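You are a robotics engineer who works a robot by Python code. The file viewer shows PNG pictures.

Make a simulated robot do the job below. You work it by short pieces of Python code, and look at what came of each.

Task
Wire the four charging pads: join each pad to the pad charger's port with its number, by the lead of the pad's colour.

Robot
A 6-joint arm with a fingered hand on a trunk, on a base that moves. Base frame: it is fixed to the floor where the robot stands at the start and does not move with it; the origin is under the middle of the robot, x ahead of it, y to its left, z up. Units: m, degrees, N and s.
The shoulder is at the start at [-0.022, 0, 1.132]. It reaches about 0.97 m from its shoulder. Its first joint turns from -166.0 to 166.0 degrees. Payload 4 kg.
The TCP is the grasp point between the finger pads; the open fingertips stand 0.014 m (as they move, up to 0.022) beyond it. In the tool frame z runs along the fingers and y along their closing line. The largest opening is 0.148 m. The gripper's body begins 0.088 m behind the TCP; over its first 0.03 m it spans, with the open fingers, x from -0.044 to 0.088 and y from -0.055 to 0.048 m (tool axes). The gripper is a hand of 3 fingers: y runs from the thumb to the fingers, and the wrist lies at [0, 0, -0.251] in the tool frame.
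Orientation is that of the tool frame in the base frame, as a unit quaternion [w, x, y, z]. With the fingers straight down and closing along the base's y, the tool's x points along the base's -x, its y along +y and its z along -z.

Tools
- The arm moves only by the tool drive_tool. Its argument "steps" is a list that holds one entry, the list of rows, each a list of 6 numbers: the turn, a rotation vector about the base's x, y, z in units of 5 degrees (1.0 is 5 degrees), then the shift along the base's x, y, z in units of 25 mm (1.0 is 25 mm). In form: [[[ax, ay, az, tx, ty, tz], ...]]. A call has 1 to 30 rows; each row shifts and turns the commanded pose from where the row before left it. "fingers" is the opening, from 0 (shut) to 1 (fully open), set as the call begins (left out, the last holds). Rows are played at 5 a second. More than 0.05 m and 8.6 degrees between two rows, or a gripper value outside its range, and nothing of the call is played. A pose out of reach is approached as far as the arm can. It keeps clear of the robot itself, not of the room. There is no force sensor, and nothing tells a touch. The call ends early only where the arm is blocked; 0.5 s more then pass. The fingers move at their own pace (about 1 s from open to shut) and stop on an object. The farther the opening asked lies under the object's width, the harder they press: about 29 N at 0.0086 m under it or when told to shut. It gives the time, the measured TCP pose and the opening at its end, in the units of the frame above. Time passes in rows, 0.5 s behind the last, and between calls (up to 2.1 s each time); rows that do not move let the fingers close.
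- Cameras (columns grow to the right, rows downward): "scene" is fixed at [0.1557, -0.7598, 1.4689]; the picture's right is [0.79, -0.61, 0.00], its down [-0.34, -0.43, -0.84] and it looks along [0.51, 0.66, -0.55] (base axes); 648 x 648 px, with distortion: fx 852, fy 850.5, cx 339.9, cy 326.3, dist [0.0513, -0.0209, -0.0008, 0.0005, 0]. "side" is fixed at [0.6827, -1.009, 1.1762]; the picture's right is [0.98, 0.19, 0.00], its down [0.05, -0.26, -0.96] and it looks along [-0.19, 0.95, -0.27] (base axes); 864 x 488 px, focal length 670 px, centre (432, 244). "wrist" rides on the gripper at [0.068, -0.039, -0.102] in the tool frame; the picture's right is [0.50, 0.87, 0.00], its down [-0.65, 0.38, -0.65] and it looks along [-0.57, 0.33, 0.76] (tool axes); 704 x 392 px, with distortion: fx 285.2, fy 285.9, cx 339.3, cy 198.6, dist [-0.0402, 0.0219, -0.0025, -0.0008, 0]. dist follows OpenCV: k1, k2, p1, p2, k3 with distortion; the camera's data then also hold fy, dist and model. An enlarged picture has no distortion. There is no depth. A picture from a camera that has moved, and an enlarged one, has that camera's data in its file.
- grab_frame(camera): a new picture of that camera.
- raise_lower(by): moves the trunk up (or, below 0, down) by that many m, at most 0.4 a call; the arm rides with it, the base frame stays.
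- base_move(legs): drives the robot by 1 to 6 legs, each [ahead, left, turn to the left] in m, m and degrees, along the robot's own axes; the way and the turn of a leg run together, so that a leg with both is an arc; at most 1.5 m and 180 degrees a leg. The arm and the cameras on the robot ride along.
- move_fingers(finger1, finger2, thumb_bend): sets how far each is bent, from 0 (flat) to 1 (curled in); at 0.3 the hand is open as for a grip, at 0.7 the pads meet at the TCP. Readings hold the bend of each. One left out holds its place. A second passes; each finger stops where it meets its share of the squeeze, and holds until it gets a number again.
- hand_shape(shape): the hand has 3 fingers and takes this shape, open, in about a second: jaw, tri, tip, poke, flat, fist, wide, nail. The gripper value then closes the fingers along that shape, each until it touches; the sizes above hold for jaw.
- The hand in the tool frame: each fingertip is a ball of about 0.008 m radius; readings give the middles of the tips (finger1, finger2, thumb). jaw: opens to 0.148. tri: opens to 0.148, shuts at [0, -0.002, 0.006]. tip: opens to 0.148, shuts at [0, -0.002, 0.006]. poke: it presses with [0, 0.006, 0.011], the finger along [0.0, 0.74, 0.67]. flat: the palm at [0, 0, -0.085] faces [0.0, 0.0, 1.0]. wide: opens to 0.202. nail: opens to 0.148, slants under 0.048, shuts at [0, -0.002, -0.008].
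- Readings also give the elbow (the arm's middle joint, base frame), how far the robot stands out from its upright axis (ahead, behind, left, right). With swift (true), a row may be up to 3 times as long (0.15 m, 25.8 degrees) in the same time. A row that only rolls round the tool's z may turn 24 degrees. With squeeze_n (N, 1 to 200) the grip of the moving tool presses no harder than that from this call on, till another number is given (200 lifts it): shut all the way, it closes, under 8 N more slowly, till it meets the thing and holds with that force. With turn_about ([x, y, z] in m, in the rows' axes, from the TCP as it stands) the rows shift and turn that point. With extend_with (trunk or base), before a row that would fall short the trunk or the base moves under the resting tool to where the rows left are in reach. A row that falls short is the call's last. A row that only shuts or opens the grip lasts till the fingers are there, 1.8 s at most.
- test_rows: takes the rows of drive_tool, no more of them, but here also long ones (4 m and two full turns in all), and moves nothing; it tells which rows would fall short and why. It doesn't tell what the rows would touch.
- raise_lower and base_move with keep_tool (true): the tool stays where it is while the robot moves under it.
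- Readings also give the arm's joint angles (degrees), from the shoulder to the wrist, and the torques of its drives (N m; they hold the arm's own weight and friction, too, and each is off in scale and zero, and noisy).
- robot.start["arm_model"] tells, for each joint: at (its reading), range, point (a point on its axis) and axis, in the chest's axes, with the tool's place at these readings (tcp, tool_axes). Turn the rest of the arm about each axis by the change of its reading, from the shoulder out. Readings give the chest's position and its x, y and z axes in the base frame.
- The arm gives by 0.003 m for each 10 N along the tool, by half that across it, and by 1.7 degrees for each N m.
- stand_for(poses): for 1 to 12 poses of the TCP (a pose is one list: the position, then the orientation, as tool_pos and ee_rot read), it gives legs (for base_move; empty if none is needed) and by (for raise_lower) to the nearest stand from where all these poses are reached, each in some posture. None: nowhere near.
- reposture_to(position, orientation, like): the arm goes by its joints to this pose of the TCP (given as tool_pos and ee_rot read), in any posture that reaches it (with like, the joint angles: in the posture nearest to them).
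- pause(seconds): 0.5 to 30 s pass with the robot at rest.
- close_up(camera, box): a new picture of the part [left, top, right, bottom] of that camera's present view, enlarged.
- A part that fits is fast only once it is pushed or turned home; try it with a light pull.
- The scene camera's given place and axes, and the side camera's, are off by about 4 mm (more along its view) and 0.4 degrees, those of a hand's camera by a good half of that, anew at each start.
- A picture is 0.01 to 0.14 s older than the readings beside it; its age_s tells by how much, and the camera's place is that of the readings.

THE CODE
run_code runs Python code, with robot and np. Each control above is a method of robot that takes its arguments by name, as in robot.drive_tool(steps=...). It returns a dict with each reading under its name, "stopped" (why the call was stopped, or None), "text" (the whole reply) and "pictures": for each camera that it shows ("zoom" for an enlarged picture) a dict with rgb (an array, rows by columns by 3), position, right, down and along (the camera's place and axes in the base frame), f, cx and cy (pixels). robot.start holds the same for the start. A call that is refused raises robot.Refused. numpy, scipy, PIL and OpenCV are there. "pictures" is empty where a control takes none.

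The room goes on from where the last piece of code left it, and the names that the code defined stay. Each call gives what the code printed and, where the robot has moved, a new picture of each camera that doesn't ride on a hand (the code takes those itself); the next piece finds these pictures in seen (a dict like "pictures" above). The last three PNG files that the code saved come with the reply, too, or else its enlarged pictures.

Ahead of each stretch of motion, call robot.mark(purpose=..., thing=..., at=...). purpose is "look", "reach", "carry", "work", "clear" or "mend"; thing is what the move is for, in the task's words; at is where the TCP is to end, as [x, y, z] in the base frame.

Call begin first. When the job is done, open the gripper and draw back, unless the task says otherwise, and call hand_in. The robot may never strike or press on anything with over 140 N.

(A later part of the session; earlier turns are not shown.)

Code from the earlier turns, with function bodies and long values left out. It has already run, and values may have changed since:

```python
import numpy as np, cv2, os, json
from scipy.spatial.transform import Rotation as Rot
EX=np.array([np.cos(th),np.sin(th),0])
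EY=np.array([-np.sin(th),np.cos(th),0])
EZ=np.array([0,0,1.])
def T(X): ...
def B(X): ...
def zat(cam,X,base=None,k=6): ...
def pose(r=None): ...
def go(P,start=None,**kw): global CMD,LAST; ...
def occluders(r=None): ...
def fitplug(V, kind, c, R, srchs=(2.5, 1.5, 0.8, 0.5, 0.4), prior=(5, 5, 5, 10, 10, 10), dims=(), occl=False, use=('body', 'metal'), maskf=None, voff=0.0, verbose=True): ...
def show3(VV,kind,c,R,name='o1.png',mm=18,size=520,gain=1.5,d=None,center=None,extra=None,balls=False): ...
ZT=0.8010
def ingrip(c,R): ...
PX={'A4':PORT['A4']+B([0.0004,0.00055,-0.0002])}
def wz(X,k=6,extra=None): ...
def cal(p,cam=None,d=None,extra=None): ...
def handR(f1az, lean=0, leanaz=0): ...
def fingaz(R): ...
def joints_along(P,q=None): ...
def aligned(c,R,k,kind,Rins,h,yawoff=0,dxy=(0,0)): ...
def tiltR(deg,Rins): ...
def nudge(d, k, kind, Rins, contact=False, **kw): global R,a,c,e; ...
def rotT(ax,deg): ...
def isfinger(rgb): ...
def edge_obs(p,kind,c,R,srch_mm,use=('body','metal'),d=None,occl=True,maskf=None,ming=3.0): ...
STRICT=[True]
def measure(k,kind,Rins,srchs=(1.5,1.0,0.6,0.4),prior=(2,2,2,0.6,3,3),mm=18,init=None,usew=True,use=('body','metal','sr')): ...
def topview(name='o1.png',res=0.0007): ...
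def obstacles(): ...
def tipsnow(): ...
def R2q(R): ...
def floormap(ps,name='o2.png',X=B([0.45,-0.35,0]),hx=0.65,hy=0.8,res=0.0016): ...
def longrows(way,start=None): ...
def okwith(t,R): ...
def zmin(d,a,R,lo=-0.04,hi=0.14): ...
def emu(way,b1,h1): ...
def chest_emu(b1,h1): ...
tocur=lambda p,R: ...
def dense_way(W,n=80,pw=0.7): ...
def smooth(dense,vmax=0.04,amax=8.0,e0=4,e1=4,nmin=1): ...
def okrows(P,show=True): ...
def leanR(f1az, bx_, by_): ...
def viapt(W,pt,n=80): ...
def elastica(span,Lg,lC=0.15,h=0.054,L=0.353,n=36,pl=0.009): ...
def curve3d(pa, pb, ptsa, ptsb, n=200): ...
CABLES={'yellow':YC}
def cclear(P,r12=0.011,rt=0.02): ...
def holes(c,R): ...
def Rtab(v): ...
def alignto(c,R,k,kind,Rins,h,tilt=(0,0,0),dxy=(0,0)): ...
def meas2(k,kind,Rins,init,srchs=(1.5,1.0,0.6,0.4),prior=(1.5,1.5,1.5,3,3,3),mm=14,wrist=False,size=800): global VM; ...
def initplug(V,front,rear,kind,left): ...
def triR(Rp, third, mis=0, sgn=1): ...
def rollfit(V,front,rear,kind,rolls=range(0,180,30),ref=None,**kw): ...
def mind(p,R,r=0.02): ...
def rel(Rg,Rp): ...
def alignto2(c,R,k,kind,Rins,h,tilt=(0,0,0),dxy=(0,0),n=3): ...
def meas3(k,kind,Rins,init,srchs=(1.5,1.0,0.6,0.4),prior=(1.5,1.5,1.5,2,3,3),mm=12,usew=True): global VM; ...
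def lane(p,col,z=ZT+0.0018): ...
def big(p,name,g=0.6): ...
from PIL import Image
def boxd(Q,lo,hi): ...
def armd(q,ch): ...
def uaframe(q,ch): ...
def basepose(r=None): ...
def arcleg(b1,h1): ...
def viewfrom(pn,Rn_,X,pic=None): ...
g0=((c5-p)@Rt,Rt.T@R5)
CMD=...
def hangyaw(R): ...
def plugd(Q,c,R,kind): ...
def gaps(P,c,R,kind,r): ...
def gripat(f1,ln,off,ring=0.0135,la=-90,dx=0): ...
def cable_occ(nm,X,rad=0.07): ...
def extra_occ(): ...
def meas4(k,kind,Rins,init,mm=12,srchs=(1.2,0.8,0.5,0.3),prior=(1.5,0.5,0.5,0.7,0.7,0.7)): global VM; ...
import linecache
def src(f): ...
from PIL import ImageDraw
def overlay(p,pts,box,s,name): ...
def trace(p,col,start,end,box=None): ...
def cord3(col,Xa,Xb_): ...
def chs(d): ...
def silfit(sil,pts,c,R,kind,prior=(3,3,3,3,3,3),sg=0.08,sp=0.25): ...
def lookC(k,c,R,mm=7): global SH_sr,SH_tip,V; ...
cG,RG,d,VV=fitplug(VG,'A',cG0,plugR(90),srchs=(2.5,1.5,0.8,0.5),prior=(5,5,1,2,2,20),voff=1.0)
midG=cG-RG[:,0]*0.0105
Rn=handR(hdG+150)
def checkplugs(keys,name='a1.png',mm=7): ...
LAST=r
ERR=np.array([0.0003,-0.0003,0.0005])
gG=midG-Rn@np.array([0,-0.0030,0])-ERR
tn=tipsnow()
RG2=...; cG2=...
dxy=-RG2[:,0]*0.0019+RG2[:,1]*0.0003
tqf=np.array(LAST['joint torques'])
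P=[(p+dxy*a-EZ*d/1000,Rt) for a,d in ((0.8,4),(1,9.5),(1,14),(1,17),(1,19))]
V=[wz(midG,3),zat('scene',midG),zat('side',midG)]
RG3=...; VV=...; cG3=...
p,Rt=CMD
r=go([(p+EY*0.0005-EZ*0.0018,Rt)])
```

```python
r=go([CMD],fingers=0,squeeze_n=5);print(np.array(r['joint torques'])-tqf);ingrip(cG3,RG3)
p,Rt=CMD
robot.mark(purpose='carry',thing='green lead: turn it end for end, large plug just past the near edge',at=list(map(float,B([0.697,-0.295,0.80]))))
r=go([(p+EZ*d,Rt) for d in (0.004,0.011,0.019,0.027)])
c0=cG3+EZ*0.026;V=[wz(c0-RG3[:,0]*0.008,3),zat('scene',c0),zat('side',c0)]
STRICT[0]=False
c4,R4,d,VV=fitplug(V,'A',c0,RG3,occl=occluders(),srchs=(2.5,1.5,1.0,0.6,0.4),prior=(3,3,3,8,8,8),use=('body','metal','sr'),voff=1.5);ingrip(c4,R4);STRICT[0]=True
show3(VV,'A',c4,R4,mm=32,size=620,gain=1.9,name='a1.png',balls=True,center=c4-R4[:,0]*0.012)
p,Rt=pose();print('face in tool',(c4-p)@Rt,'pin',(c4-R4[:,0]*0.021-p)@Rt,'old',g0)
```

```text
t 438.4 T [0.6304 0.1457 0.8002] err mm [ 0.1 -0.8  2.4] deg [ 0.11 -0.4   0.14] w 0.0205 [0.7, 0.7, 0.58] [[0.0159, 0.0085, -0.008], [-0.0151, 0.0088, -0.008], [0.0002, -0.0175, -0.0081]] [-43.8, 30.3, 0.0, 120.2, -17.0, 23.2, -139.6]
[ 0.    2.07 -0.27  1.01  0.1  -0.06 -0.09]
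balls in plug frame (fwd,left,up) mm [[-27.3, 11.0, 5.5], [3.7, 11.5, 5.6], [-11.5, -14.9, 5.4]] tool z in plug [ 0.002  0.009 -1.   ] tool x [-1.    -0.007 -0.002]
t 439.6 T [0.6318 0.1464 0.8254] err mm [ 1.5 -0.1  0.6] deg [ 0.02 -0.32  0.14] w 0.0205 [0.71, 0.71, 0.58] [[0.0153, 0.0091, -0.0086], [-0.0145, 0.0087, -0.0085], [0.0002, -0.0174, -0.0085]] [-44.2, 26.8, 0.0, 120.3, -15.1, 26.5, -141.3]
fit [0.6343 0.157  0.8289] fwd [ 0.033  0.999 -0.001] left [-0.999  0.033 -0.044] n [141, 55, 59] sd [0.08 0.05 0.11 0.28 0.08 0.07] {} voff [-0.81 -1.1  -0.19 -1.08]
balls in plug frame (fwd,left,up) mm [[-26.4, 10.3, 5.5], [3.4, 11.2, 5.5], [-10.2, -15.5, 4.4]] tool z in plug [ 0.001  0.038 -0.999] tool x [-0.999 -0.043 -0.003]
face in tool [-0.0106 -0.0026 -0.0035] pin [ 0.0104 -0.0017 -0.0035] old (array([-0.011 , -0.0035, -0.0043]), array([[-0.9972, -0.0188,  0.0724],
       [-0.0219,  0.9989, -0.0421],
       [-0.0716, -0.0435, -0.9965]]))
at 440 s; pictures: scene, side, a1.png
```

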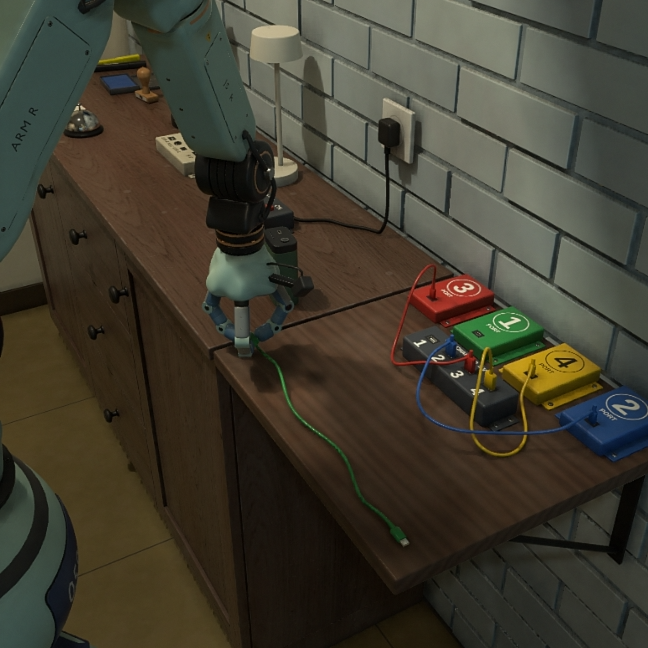

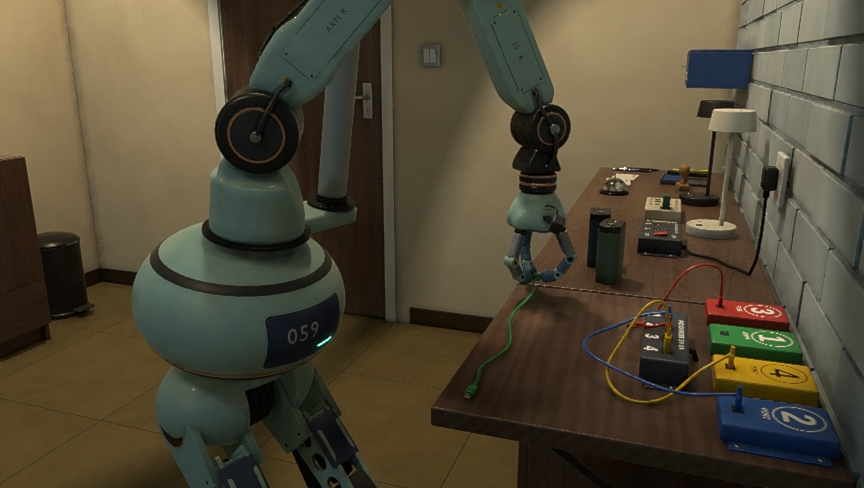

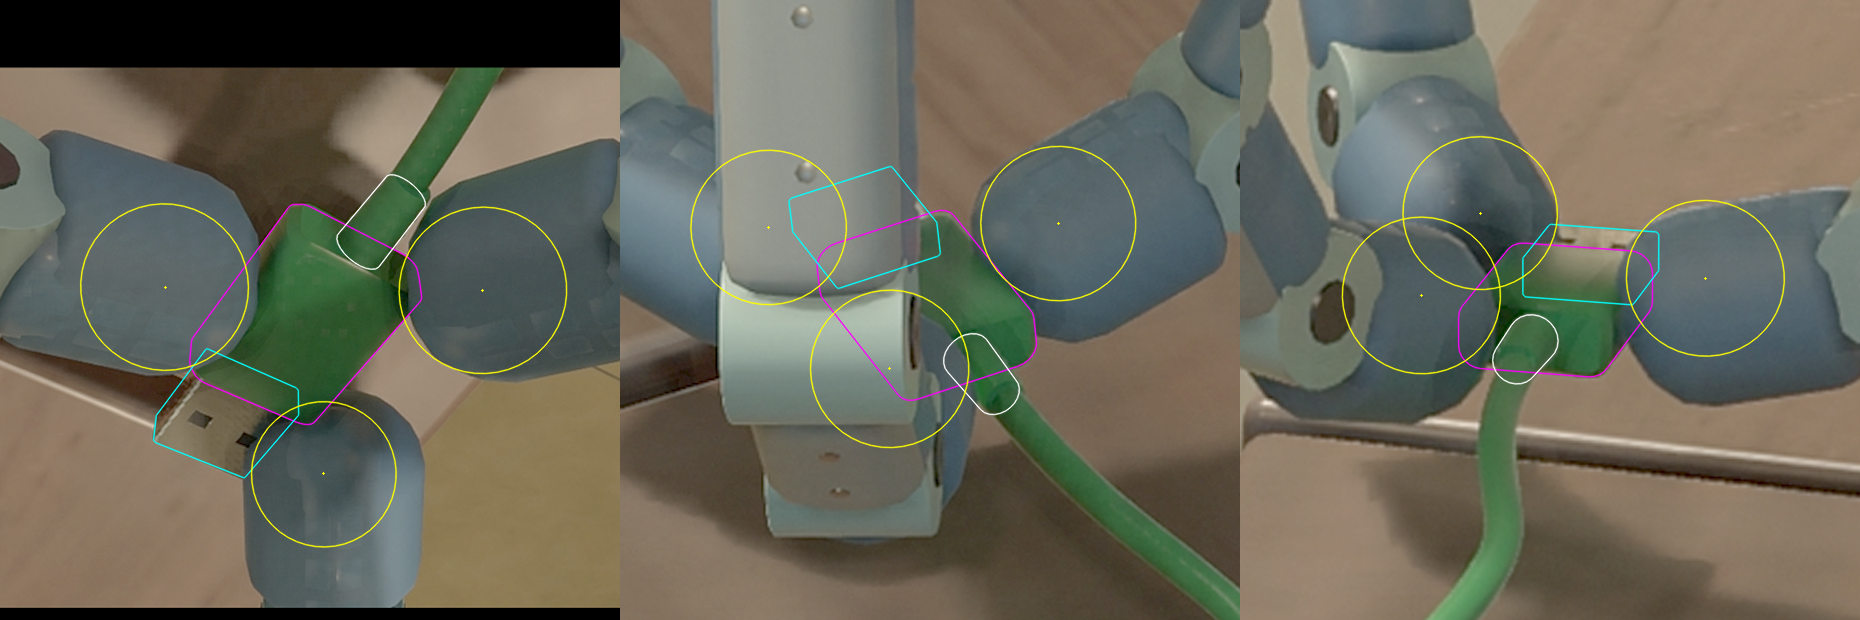

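```python
Xb=c4-R4[:,0]*0.027
V=[wz(Xb,5),zat('scene',Xb),zat('side',Xb)]
show3(V,None,c4,R4,mm=13,size=620,gain=2.3,name='a1.png',center=Xb)
Cg,pa,pb=cord3('g',c4-R4[:,0]*0.029,B([0.627,-0.215,ZT+0.003]));print(T(Cg[::8]).round(4)[:14])
```

```text
[[ 0.6333  0.1258  0.8286]
 [ 0.6353  0.1092  0.8276]
 [ 0.6379  0.0937  0.8262]
 [ 0.6386  0.0783  0.824 ]
 [ 0.6366  0.0649  0.8212]
 [ 0.6333  0.0531  0.819 ]
 [ 0.6298  0.0412  0.8172]
 [ 0.6267  0.0285  0.815 ]
 [ 0.6247  0.0178  0.8122]
 [ 0.624   0.0039  0.8096]
 [ 0.6252 -0.0069  0.806 ]
 [ 0.628  -0.0195  0.8039]
 [ 0.6311 -0.0329  0.8035]
 [ 0.6343 -0.0462  0.8033]]
at 440 s; pictures: a1.png
```

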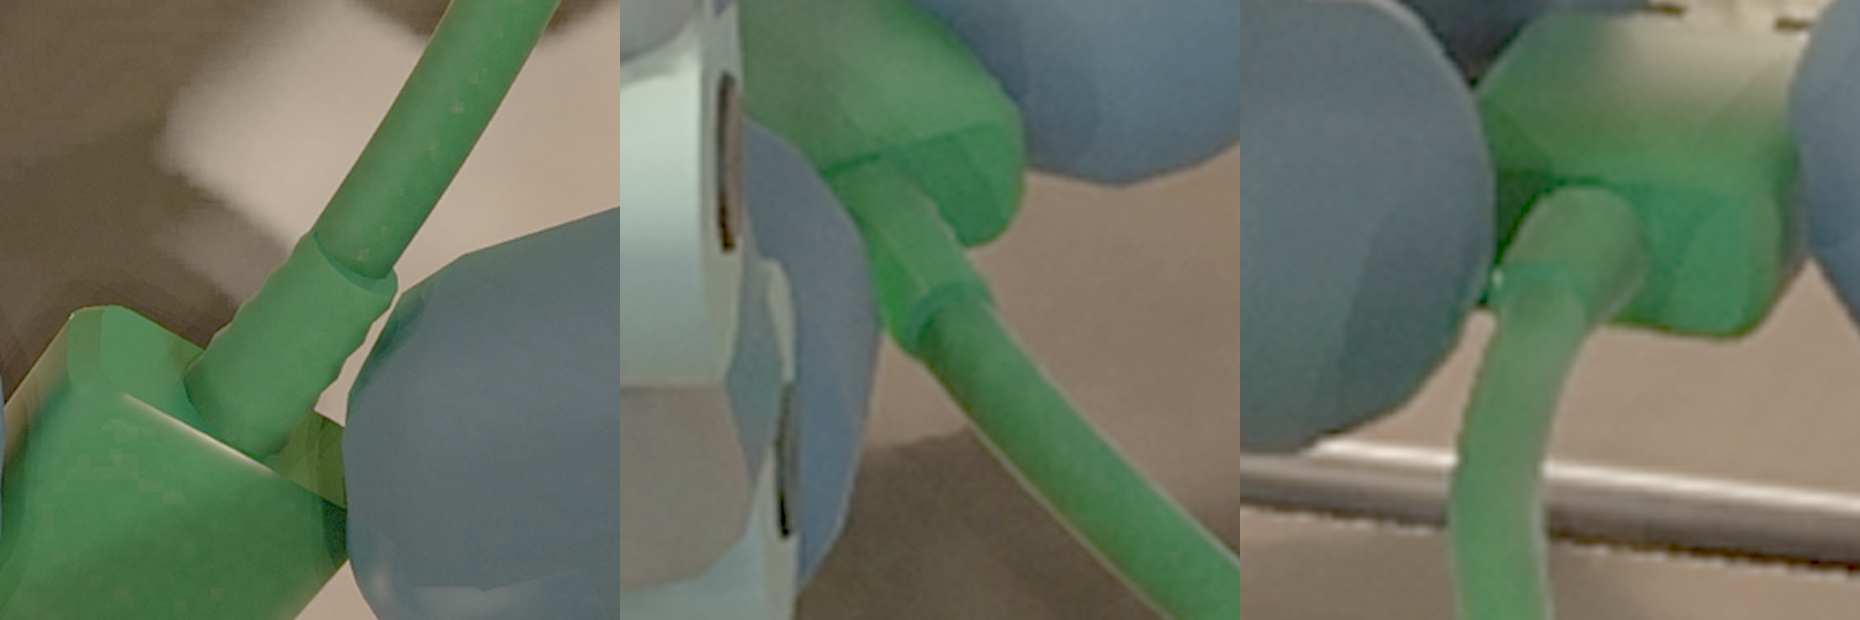

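```python
for k_,v_ in list(globals().items()):
    L_=[v_] if isinstance(v_,dict) else v_ if isinstance(v_,(list,tuple)) and len(v_) and len(v_)<6 else []
    for p_ in L_:
        if isinstance(p_,dict) and 'rgb' in p_ and 'position' in p_:
            pos=T(np.array(p_['position']))
            if abs(pos[2]-1.469)>0.01 and abs(pos[2]-1.176)>0.01: print(k_,pos.round(3),round(p_['f']),end=' | ')
print()
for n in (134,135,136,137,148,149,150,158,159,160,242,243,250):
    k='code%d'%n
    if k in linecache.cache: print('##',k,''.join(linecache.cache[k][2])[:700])
```

```text
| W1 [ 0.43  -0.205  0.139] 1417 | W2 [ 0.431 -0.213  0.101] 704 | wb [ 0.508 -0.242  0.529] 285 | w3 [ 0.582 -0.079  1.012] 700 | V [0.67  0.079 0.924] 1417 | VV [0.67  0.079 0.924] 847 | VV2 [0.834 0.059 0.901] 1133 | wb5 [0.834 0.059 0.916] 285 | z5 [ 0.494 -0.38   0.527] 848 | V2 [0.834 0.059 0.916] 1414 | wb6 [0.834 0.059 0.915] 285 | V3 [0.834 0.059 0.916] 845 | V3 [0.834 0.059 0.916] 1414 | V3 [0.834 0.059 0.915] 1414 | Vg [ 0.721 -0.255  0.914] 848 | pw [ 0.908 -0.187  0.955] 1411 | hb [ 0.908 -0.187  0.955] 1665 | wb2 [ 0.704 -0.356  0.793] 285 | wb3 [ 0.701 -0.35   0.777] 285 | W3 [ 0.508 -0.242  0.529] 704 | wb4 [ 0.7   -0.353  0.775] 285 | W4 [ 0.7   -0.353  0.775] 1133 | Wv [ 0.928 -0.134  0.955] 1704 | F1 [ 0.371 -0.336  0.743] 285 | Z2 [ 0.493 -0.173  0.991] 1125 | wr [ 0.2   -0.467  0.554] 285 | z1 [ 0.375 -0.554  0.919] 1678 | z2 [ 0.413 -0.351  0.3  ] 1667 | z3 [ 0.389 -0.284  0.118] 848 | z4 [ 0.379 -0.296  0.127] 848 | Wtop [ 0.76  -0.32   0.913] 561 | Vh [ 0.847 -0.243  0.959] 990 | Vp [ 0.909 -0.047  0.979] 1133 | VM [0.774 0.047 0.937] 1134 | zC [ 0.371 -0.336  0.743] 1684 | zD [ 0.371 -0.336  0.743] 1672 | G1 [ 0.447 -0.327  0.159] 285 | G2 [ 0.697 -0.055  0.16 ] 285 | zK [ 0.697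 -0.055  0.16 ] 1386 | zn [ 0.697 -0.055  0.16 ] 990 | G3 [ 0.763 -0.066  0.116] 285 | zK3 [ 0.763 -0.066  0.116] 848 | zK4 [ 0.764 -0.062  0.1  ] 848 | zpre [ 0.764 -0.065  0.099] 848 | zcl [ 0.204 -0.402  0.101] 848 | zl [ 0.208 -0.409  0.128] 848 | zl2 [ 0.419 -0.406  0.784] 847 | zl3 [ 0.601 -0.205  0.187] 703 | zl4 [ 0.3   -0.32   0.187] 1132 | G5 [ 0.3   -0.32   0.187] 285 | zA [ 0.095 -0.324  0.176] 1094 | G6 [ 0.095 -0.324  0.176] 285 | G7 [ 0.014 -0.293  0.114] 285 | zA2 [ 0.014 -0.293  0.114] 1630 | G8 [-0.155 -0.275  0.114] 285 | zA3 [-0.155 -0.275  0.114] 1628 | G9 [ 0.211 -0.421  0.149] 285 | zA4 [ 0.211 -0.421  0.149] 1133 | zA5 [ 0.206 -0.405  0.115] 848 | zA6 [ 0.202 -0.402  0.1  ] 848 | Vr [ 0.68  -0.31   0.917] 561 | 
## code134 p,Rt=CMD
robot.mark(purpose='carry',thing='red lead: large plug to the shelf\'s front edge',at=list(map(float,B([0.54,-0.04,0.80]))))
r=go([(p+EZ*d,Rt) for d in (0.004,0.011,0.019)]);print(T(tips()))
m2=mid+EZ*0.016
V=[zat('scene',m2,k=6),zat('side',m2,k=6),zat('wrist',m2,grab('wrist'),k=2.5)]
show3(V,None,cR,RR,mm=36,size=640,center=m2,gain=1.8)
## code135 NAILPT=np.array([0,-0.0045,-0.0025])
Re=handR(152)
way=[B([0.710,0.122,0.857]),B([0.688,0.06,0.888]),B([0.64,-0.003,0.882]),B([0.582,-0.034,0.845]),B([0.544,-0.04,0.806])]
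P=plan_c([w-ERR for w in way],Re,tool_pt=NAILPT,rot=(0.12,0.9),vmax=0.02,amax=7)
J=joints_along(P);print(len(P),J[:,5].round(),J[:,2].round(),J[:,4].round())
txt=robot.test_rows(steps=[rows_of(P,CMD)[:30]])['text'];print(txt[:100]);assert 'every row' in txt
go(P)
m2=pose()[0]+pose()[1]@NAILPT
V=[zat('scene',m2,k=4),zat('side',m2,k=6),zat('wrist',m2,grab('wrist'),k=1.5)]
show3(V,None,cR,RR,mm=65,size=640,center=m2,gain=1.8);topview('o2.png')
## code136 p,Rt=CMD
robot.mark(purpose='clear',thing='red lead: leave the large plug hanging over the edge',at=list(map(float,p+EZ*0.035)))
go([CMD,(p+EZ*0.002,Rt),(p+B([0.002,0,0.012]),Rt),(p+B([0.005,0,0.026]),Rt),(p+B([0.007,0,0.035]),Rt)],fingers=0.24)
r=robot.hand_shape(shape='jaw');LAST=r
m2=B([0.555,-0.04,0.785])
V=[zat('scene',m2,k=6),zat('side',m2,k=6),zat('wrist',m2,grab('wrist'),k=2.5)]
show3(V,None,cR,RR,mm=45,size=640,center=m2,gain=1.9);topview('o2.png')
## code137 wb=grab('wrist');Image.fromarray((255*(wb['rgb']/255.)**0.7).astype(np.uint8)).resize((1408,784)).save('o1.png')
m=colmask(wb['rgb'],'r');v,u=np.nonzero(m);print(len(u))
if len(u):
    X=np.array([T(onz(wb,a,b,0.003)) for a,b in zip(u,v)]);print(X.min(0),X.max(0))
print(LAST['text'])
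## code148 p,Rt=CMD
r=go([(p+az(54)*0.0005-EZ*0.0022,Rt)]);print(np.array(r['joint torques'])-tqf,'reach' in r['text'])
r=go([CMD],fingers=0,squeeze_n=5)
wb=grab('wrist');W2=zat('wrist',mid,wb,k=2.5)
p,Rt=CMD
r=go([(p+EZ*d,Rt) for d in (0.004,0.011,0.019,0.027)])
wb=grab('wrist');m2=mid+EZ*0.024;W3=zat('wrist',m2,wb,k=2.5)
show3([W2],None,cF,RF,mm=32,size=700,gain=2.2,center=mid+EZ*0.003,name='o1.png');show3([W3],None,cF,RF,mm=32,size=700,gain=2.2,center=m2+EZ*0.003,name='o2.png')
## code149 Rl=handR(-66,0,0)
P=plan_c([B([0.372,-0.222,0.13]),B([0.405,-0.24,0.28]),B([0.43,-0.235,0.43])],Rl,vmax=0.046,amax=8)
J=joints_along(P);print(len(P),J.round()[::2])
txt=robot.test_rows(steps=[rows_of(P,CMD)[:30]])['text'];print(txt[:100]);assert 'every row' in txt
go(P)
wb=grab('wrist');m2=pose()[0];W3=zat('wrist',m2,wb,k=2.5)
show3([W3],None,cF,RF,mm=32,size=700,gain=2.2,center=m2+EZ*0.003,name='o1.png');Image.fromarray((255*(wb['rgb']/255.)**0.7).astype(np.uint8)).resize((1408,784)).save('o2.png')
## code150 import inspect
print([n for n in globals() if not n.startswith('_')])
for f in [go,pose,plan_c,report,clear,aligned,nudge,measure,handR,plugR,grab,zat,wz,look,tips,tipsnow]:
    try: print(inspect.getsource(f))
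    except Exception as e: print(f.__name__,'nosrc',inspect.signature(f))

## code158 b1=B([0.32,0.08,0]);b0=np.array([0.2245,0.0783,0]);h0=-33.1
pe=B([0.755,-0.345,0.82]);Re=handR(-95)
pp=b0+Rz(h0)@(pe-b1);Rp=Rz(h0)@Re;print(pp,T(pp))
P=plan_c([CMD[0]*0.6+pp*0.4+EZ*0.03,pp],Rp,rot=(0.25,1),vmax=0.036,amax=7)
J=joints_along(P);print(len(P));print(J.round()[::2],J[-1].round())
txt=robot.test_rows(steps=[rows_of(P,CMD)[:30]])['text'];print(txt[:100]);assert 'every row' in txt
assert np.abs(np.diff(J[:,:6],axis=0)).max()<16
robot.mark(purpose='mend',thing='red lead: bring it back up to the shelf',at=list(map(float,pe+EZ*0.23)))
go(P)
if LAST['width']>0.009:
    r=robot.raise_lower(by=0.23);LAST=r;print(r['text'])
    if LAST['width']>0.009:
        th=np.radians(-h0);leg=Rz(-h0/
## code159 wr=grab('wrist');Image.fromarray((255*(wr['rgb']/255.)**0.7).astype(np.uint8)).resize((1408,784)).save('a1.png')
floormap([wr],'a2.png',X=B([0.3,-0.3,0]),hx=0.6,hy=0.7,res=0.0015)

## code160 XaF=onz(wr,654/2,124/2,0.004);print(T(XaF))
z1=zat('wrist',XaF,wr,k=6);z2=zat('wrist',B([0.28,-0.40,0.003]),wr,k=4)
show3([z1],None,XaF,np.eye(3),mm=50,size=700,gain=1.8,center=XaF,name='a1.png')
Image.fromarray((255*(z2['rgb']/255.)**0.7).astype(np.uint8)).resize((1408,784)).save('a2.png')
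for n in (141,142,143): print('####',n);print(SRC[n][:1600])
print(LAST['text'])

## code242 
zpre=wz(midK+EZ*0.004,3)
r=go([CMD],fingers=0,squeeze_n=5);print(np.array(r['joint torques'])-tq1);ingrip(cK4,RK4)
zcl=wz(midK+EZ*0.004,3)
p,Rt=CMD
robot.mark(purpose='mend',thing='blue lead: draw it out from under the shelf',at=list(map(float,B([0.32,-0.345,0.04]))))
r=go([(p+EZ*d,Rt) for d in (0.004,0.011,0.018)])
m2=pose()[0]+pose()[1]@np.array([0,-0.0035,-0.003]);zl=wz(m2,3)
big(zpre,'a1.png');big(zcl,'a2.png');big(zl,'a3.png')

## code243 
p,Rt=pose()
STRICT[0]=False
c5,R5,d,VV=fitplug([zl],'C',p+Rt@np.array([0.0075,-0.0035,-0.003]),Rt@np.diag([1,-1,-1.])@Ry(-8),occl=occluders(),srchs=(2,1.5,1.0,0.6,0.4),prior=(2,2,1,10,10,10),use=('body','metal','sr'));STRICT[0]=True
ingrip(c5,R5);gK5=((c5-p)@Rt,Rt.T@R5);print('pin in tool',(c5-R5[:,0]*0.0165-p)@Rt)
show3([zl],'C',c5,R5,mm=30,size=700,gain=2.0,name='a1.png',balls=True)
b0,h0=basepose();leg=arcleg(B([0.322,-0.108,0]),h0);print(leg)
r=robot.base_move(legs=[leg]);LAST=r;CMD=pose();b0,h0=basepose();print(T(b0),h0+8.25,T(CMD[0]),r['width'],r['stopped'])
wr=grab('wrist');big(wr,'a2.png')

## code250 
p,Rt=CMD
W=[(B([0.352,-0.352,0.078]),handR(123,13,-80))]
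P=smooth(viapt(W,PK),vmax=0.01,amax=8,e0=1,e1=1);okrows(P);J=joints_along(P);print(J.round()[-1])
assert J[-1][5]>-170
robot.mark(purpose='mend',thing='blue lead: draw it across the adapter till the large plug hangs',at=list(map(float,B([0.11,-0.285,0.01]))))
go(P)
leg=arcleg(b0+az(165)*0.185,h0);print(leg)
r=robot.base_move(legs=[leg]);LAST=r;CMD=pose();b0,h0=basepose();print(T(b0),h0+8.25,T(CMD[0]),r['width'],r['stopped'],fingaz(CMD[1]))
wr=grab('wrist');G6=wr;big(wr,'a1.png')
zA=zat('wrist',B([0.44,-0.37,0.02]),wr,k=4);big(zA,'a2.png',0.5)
at 440 s; pictures: none, as the robot has not moved
```

```python
def sheet2(names,fn):
    ims=[]
    for n in names:
        p=globals()[n];p=p if isinstance(p,dict) else p[0]
        im=Image.fromarray((255*(p['rgb']/255.)**0.6).astype(np.uint8)).resize((704,392));ImageDraw.Draw(im).text((5,5),n,fill='white');ims.append(np.array(im))
    while len(ims)%2: ims.append(np.zeros_like(ims[0]))
    Image.fromarray(np.concatenate([np.concatenate(ims[i:i+2],1) for i in range(0,len(ims),2)],0)).save(fn)
sheet2(['zK3','zpre','zl3','zl4','zA5','zl'],'a1.png');sheet2(['W1','W2','W3','z3','z4','z5'],'a2.png')
```

```text
at 440 s; pictures: a1.png, a2.png
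```

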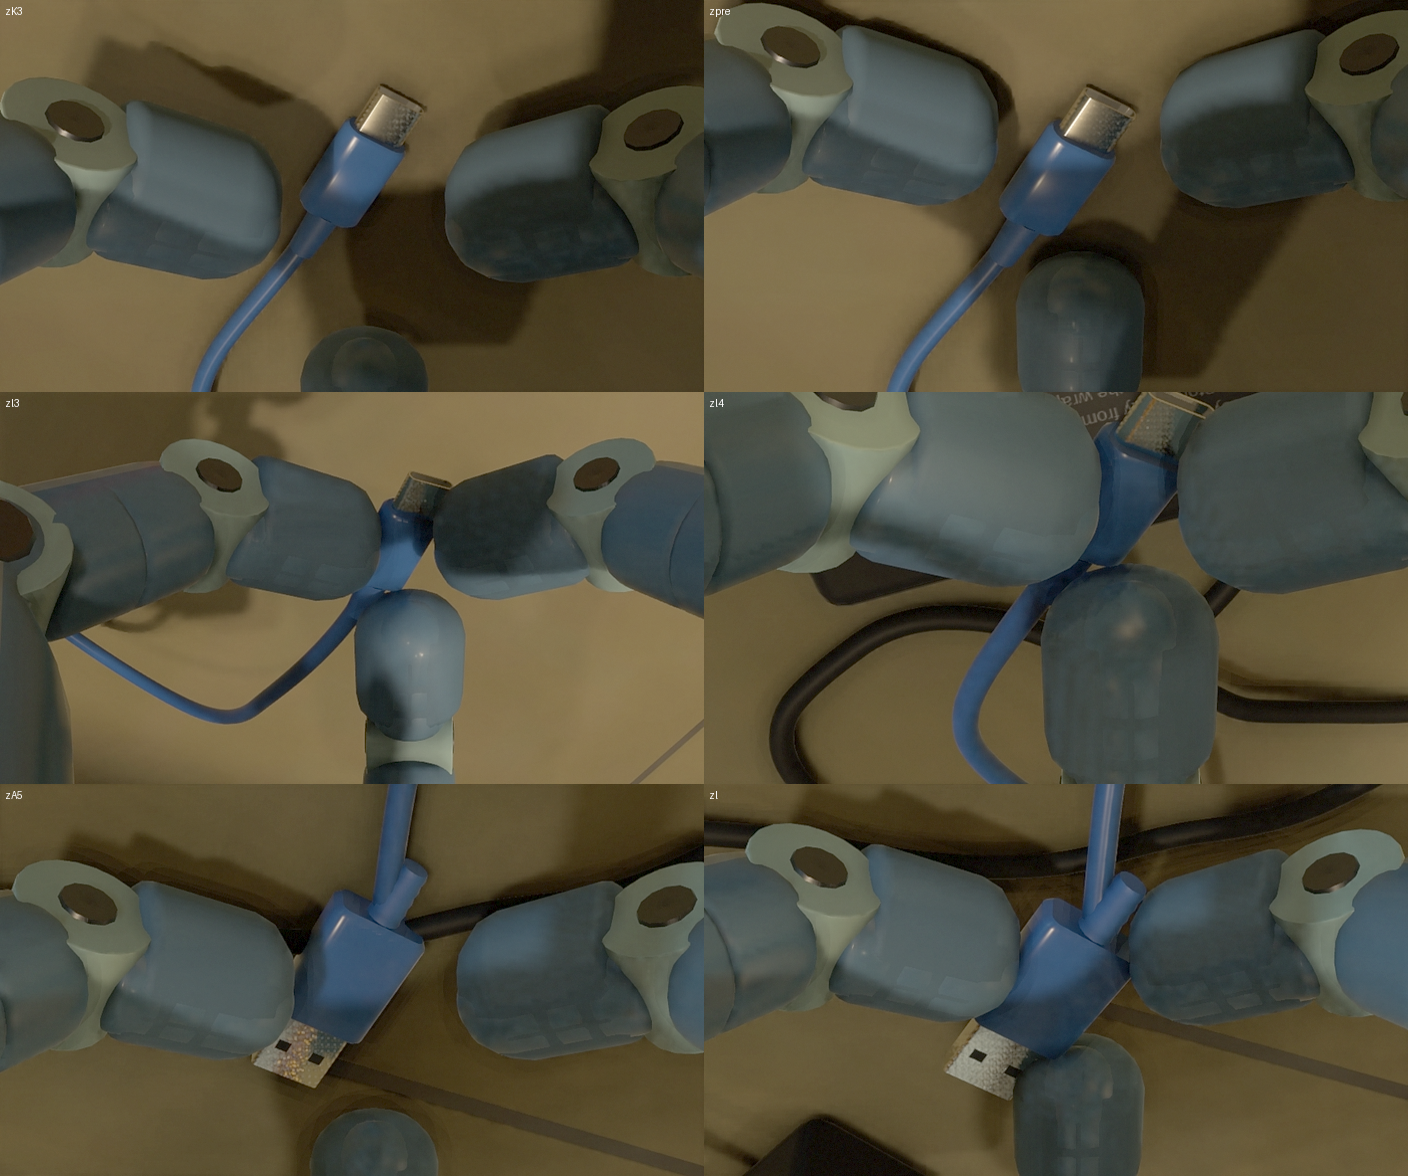

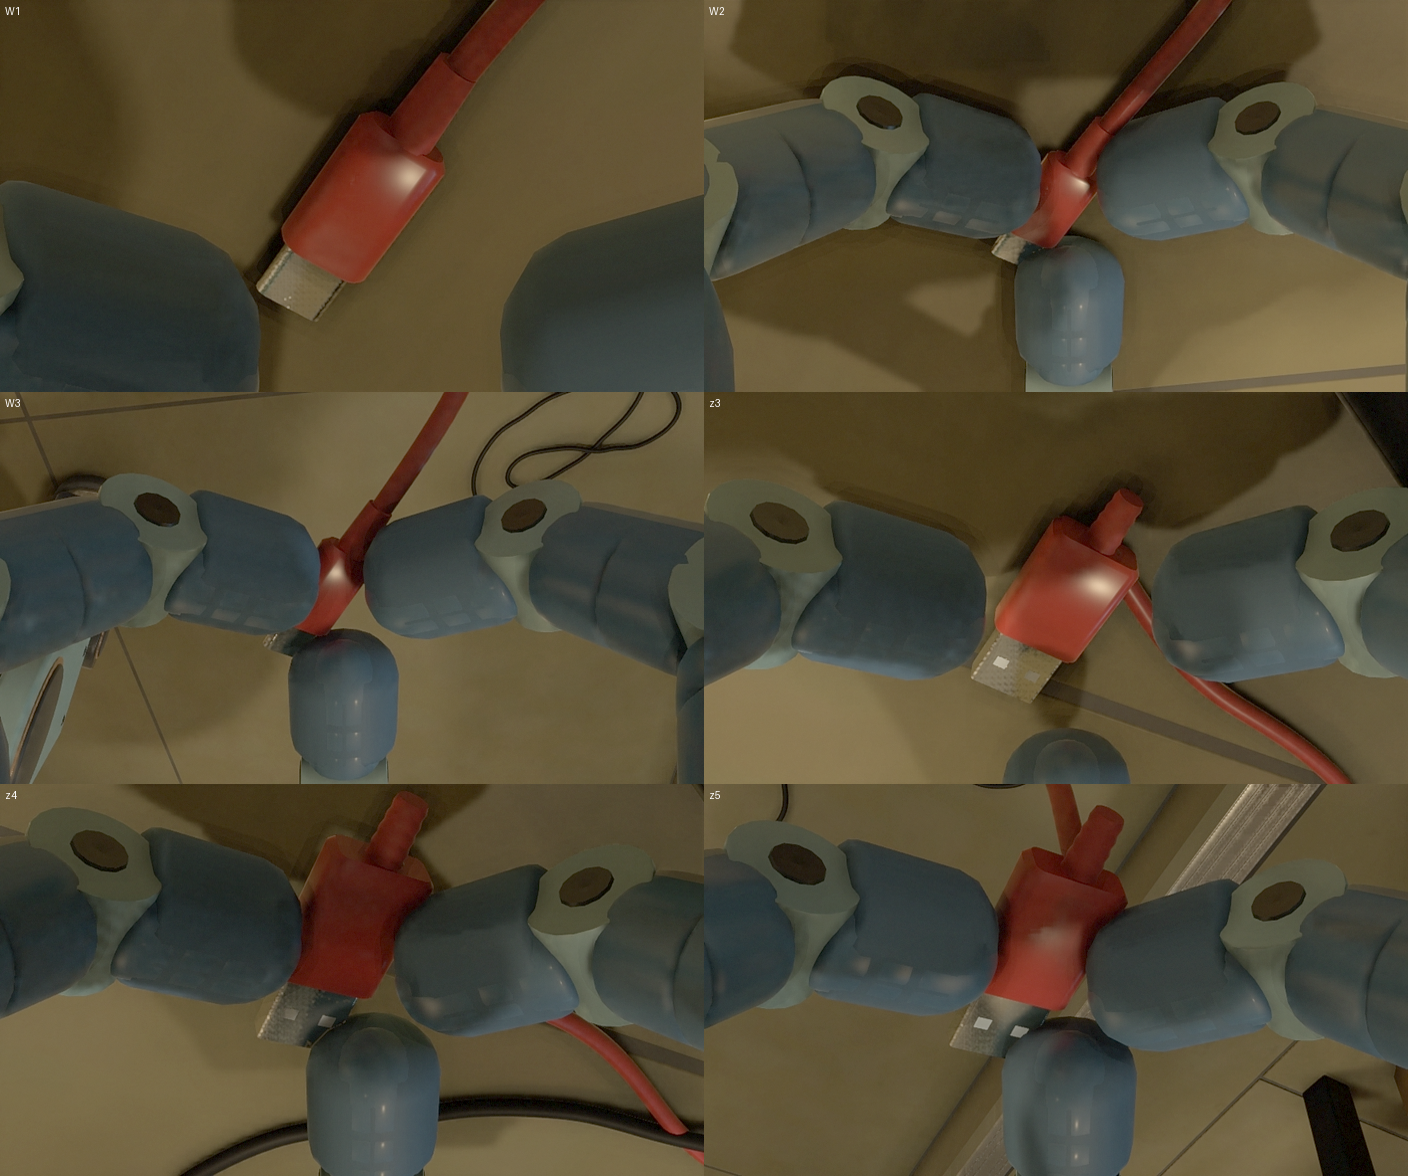

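```python
p,Rt=pose();g0=((c4-p)@Rt,Rt.T@R4);PINT=(c4-R4[:,0]*0.021-p)@Rt
def nailR(hd,up): return handR(hd+150,abs(up),hd+180 if up>0 else hd)
def wref():
    p,Rt=pose();return wz(p+Rt@np.array([0,-0.0035,-0.004]),4)
ref0=wref()
W1_=[(B([0.638,0.130,0.88]),nailR(90,6)),(B([0.65,0.115,0.96]),nailR(88,19))]
W2_=[(B([0.668,0.095,1.06]),nailR(72,31)),(B([0.68,0.08,1.15]),nailR(35,37)),(B([0.675,0.065,1.195]),nailR(-15,38)),(B([0.655,0.035,1.195]),nailR(-62,37))]
W3_=[(B([0.655,0.005,1.16]),nailR(-72,34)),(B([0.69,-0.125,1.02]),nailR(-72,20)),(B([0.722,-0.235,0.885]),nailR(-72,-5)),(B([0.739,-0.296,0.79]),nailR(-72,-42))]
PP=smooth(viapt(W1_+W2_+W3_,PINT,200),vmax=0.03,amax=7);J=joints_along(PP);print(len(PP));print(J.round()[::3],J[-1].round())
print(robot.test_rows(steps=[longrows(PP[1::2]+[PP[-1]])])['text'][:200])
Cb,pa,pb=cord3('b',PX['Cblue']+EZ*0.0165-EX*0.003,PX['A2']+EZ*0.021-EX*0.003);CABLES['blue']=Cb;print(T(Cb[::20]).round(3).tolist())
Cy,pa2,pb2=cord3('y',PX['Cyel']+EZ*0.0165-EX*0.006-EY*0.004,PX['A4']+EZ*0.04);print(T(Cy[::20]).round(3).tolist())
overlay(seen['scene'],np.r_[pa,pa2],(380,300,640,480),5,'a2.png');overlay(seen['side'],np.r_[pb,pb2],(560,270,780,420),5,'a3.png')
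```

```text
51
[[ -44.   26.  120.  -13.   27. -143.    0.]
 [ -40.   18.  121.    1.   31. -159.    0.]
 [ -31.    8.  120.   23.   41. -182.    0.]
 [ -24.   -2.  119.   34.   47. -180.    0.]
 [ -24.  -11.  120.   33.   42. -159.    0.]
 [ -31.  -17.  121.   14.   33. -120.    0.]
 [ -41.  -18.  120.  -21.   36.  -67.    0.]
 [ -51.  -16.  116.  -42.   50.  -29.    0.]
 [ -57.  -11.  110.  -48.   68.   -6.    0.]
 [ -57.   -5.  104.  -47.   81.   10.    0.]
 [ -49.   -2.  104.  -41.   82.   22.    0.]
 [ -35.   -1.  111.  -37.   68.   17.    0.]
 [ -21.    3.  114.  -31.   53.    4.    0.]
 [  -8.   11.  111.  -18.   43.  -17.    0.]
 [   4.   25.  100.    2.   46.  -42.    0.]
 [  14.   45.   78.   17.   66.  -59.    0.]
 [  18.   64.   52.   24.   88.  -63.    0.]] [ 19.  70.  42.  25.  96. -62.   0.]
would fall short: row 3, 4, 5 (row 3: joint 6 at its end (1 is at the shoulder); short by 0.01 m and 2.0 degrees; another posture of the arm reaches the last pose; with extend_with the robot looks for
[[0.911, -0.203, 0.839], [0.897, -0.202, 0.835], [0.883, -0.2, 0.833], [0.868, -0.197, 0.829], [0.853, -0.195, 0.828], [0.845, -0.169, 0.814], [0.844, -0.128, 0.79], [0.843, -0.082, 0.763], [0.843, -0.03, 0.736], [0.847, 0.028, 0.711], [0.853, 0.06, 0.714], [0.855, 0.057, 0.739], [0.857, 0.05, 0.767], [0.854, 0.036, 0.795], [0.851, 0.007, 0.829], [0.84, -0.019, 0.854]]
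[[0.909, -0.098, 0.838], [0.908, -0.09, 0.832], [0.906, -0.085, 0.826], [0.904, -0.078, 0.821], [0.902, -0.071, 0.816], [0.902, -0.062, 0.811], [0.9, -0.054, 0.805], [0.896, -0.049, 0.8], [0.879, -0.063, 0.796], [0.861, -0.082, 0.795], [0.835, -0.112, 0.81], [0.808, -0.142, 0.836], [0.793, -0.156, 0.862], [0.798, -0.149, 0.875], [0.805, -0.143, 0.887], [0.809, -0.135, 0.895], [0.812, -0.131, 0.897], [0.822, -0.123, 0.9]]
at 440 s; pictures: scene, side, a2.png, a3.png
```

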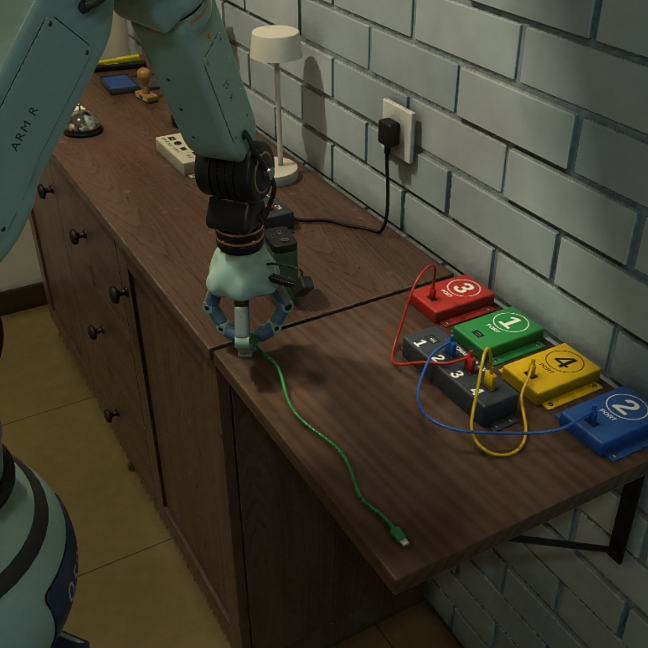

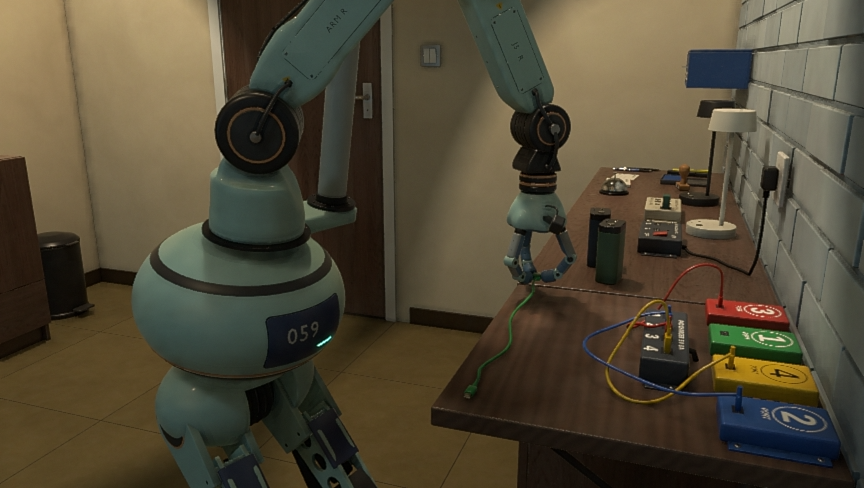

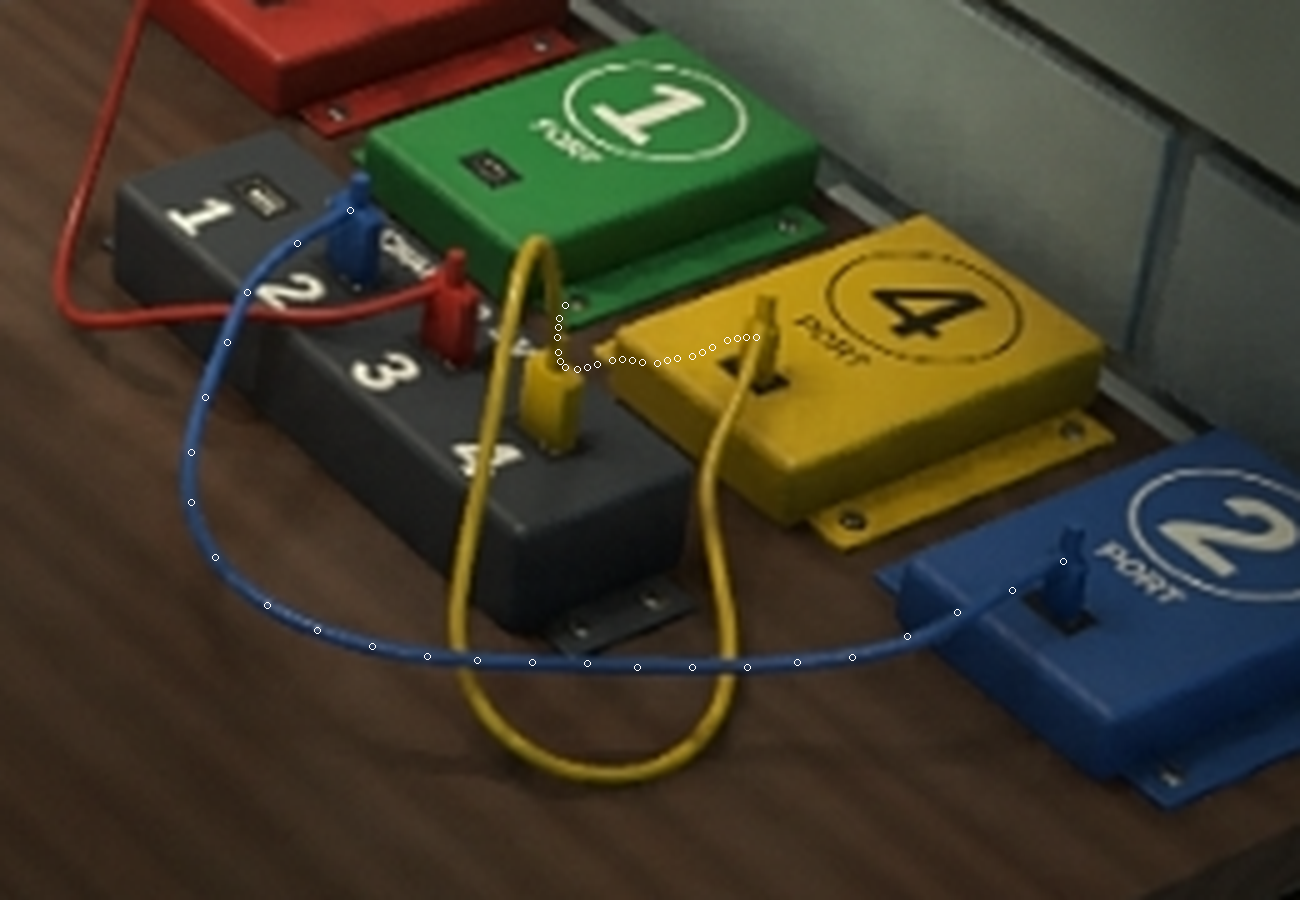

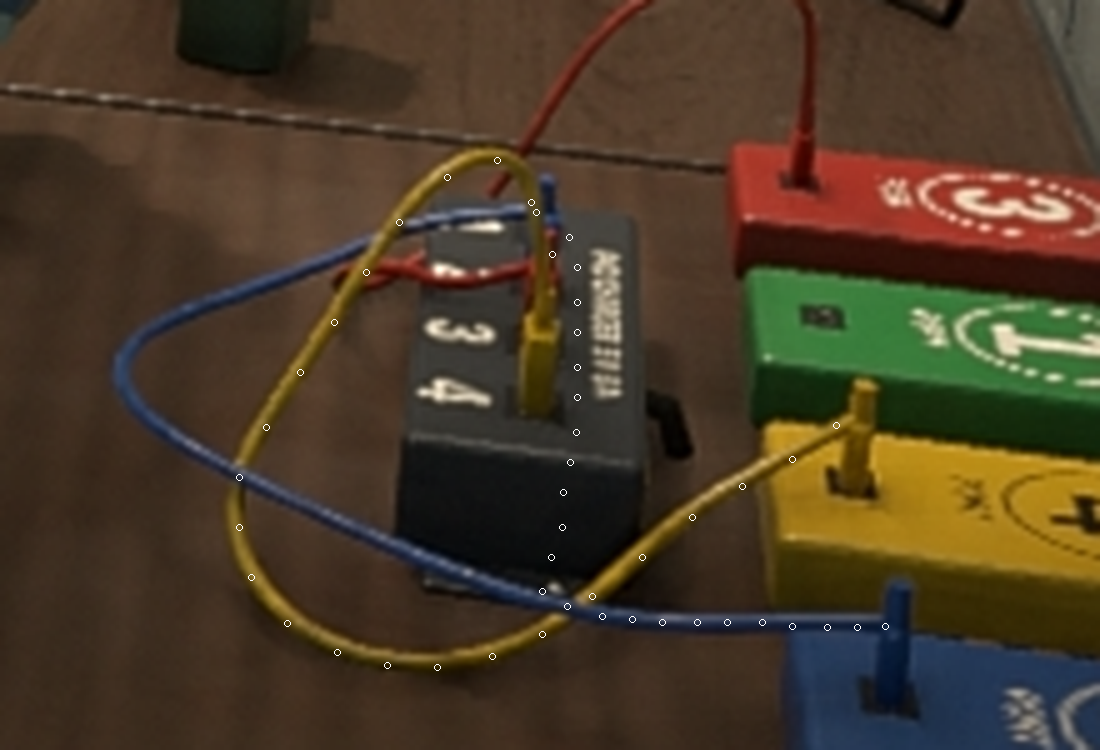

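```python
sc=cal(seen['scene'],'scene');si=cal(seen['side'],'side')
f_s=lambda L:[(380+u/5-0.5,300+v/5-0.5) for u,v in L];f_i=lambda L:[(560+u/5-0.5,270+v/5-0.5) for u,v in L]
pb=f_i([(885,626),(760,623),(635,620),(545,597),(400,540),(240,475),(150,425),(120,372),(160,322),(250,287),(380,240),(460,215),(535,211)])
CABLES['blue']=curve3d(sc,si,pa,pb);print(T(CABLES['blue'][::20]).round(3).tolist())
pa2=f_s([(755,345),(725,420),(708,490),(722,580),(728,660),(700,740),(620,775),(520,750),(465,680),(460,600),(485,450),(510,310),(535,243),(550,280),(555,345)])
pb2=f_i([(840,425),(742,487),(642,560),(592,600),(520,645),(437,662),(340,652),(270,605),(236,530),(262,428),(334,315),(400,218),(490,152),(535,200),(543,320)])
CABLES['yellow']=curve3d(sc,si,pa2,pb2);print(T(CABLES['yellow'][::20]).round(3).tolist())
W1_=[(B([0.638,0.130,0.88]),nailR(86,6)),(B([0.65,0.115,0.96]),nailR(75,18))]
W2_=[(B([0.668,0.095,1.06]),nailR(56,30)),(B([0.68,0.08,1.15]),nailR(25,36)),(B([0.675,0.065,1.195]),nailR(-20,38)),(B([0.655,0.035,1.195]),nailR(-62,37))]
PP=smooth(viapt(W1_+W2_,PINT,200),vmax=0.03,amax=7);J=joints_along(PP);print(J.min(0).round());assert J[:,5].min()>-169
P=smooth(viapt(W1_,PINT),vmax=0.022,amax=5,e0=3,e1=3);okrows(P)
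go(P)
def creep(ref,name='a1.png'):
    w=wref();g_=lambda p:(255*(p['rgb']/255.)**0.6).astype(np.uint8)
    Image.fromarray(np.concatenate([g_(ref),g_(w)],1)).save(name)
    p,Rt=pose();STRICT[0]=False
    c_,R_,d,VV=fitplug([w],'A',p+Rt@g0[0],Rt@g0[1],occl=occluders(),srchs=(1.5,1.0,0.6,0.4),prior=(1.5,1.5,1.5,6,6,6),use=('body','metal','sr'),verbose=False);STRICT[0]=True
    print('face',((c_-p)@Rt*1000).round(1),'pin',((c_-R_[:,0]*0.021-p)@Rt*1000).round(1),'turn',Rot.from_matrix(g0[1].T@Rt.T@R_).as_rotvec(degrees=True).round(1));return w
w1=creep(ref0)
```

```text
[[0.911, -0.204, 0.839], [0.886, -0.2, 0.833], [0.86, -0.197, 0.829], [0.835, -0.191, 0.83], [0.808, -0.18, 0.833], [0.785, -0.161, 0.83], [0.766, -0.138, 0.825], [0.745, -0.124, 0.834], [0.747, -0.085, 0.835], [0.773, -0.051, 0.838], [0.802, -0.027, 0.846], [0.833, -0.023, 0.856]]
[[0.908, -0.099, 0.838], [0.884, -0.115, 0.821], [0.862, -0.145, 0.812], [0.838, -0.174, 0.804], [0.809, -0.18, 0.801], [0.784, -0.175, 0.81], [0.776, -0.152, 0.824], [0.786, -0.139, 0.849], [0.798, -0.128, 0.872], [0.813, -0.113, 0.894], [0.838, -0.096, 0.884]]
[ -56.  -18.  102.  -47.   27. -166.    0.]
10 joints min [ -44.    7.  120.  -13.   27. -165.    0.] max [ -33.   26.  123.   19.   34. -142.    0.] step 5.0 every row is in reach
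t 442.0 T [0.6517 0.1258 0.9594] err mm [ 0.5 -0.2 -0.5] deg [-0.08 -0.3   0.16] w 0.0197 [0.71, 0.71, 0.58] [[0.0152, 0.008, -0.0083], [-0.0146, 0.0067, -0.0092], [-0.0002, -0.0181, -0.0074]] [-33.2, 7.3, 0.0, 122.8, 18.7, 34.1, -165.6]
face [-12.8  -2.8  -2.5] pin [ 7.9 -1.3  0.1] turn [ 3.2 -7.3 -1.5]
at 442 s; pictures: scene, side, a1.png
```

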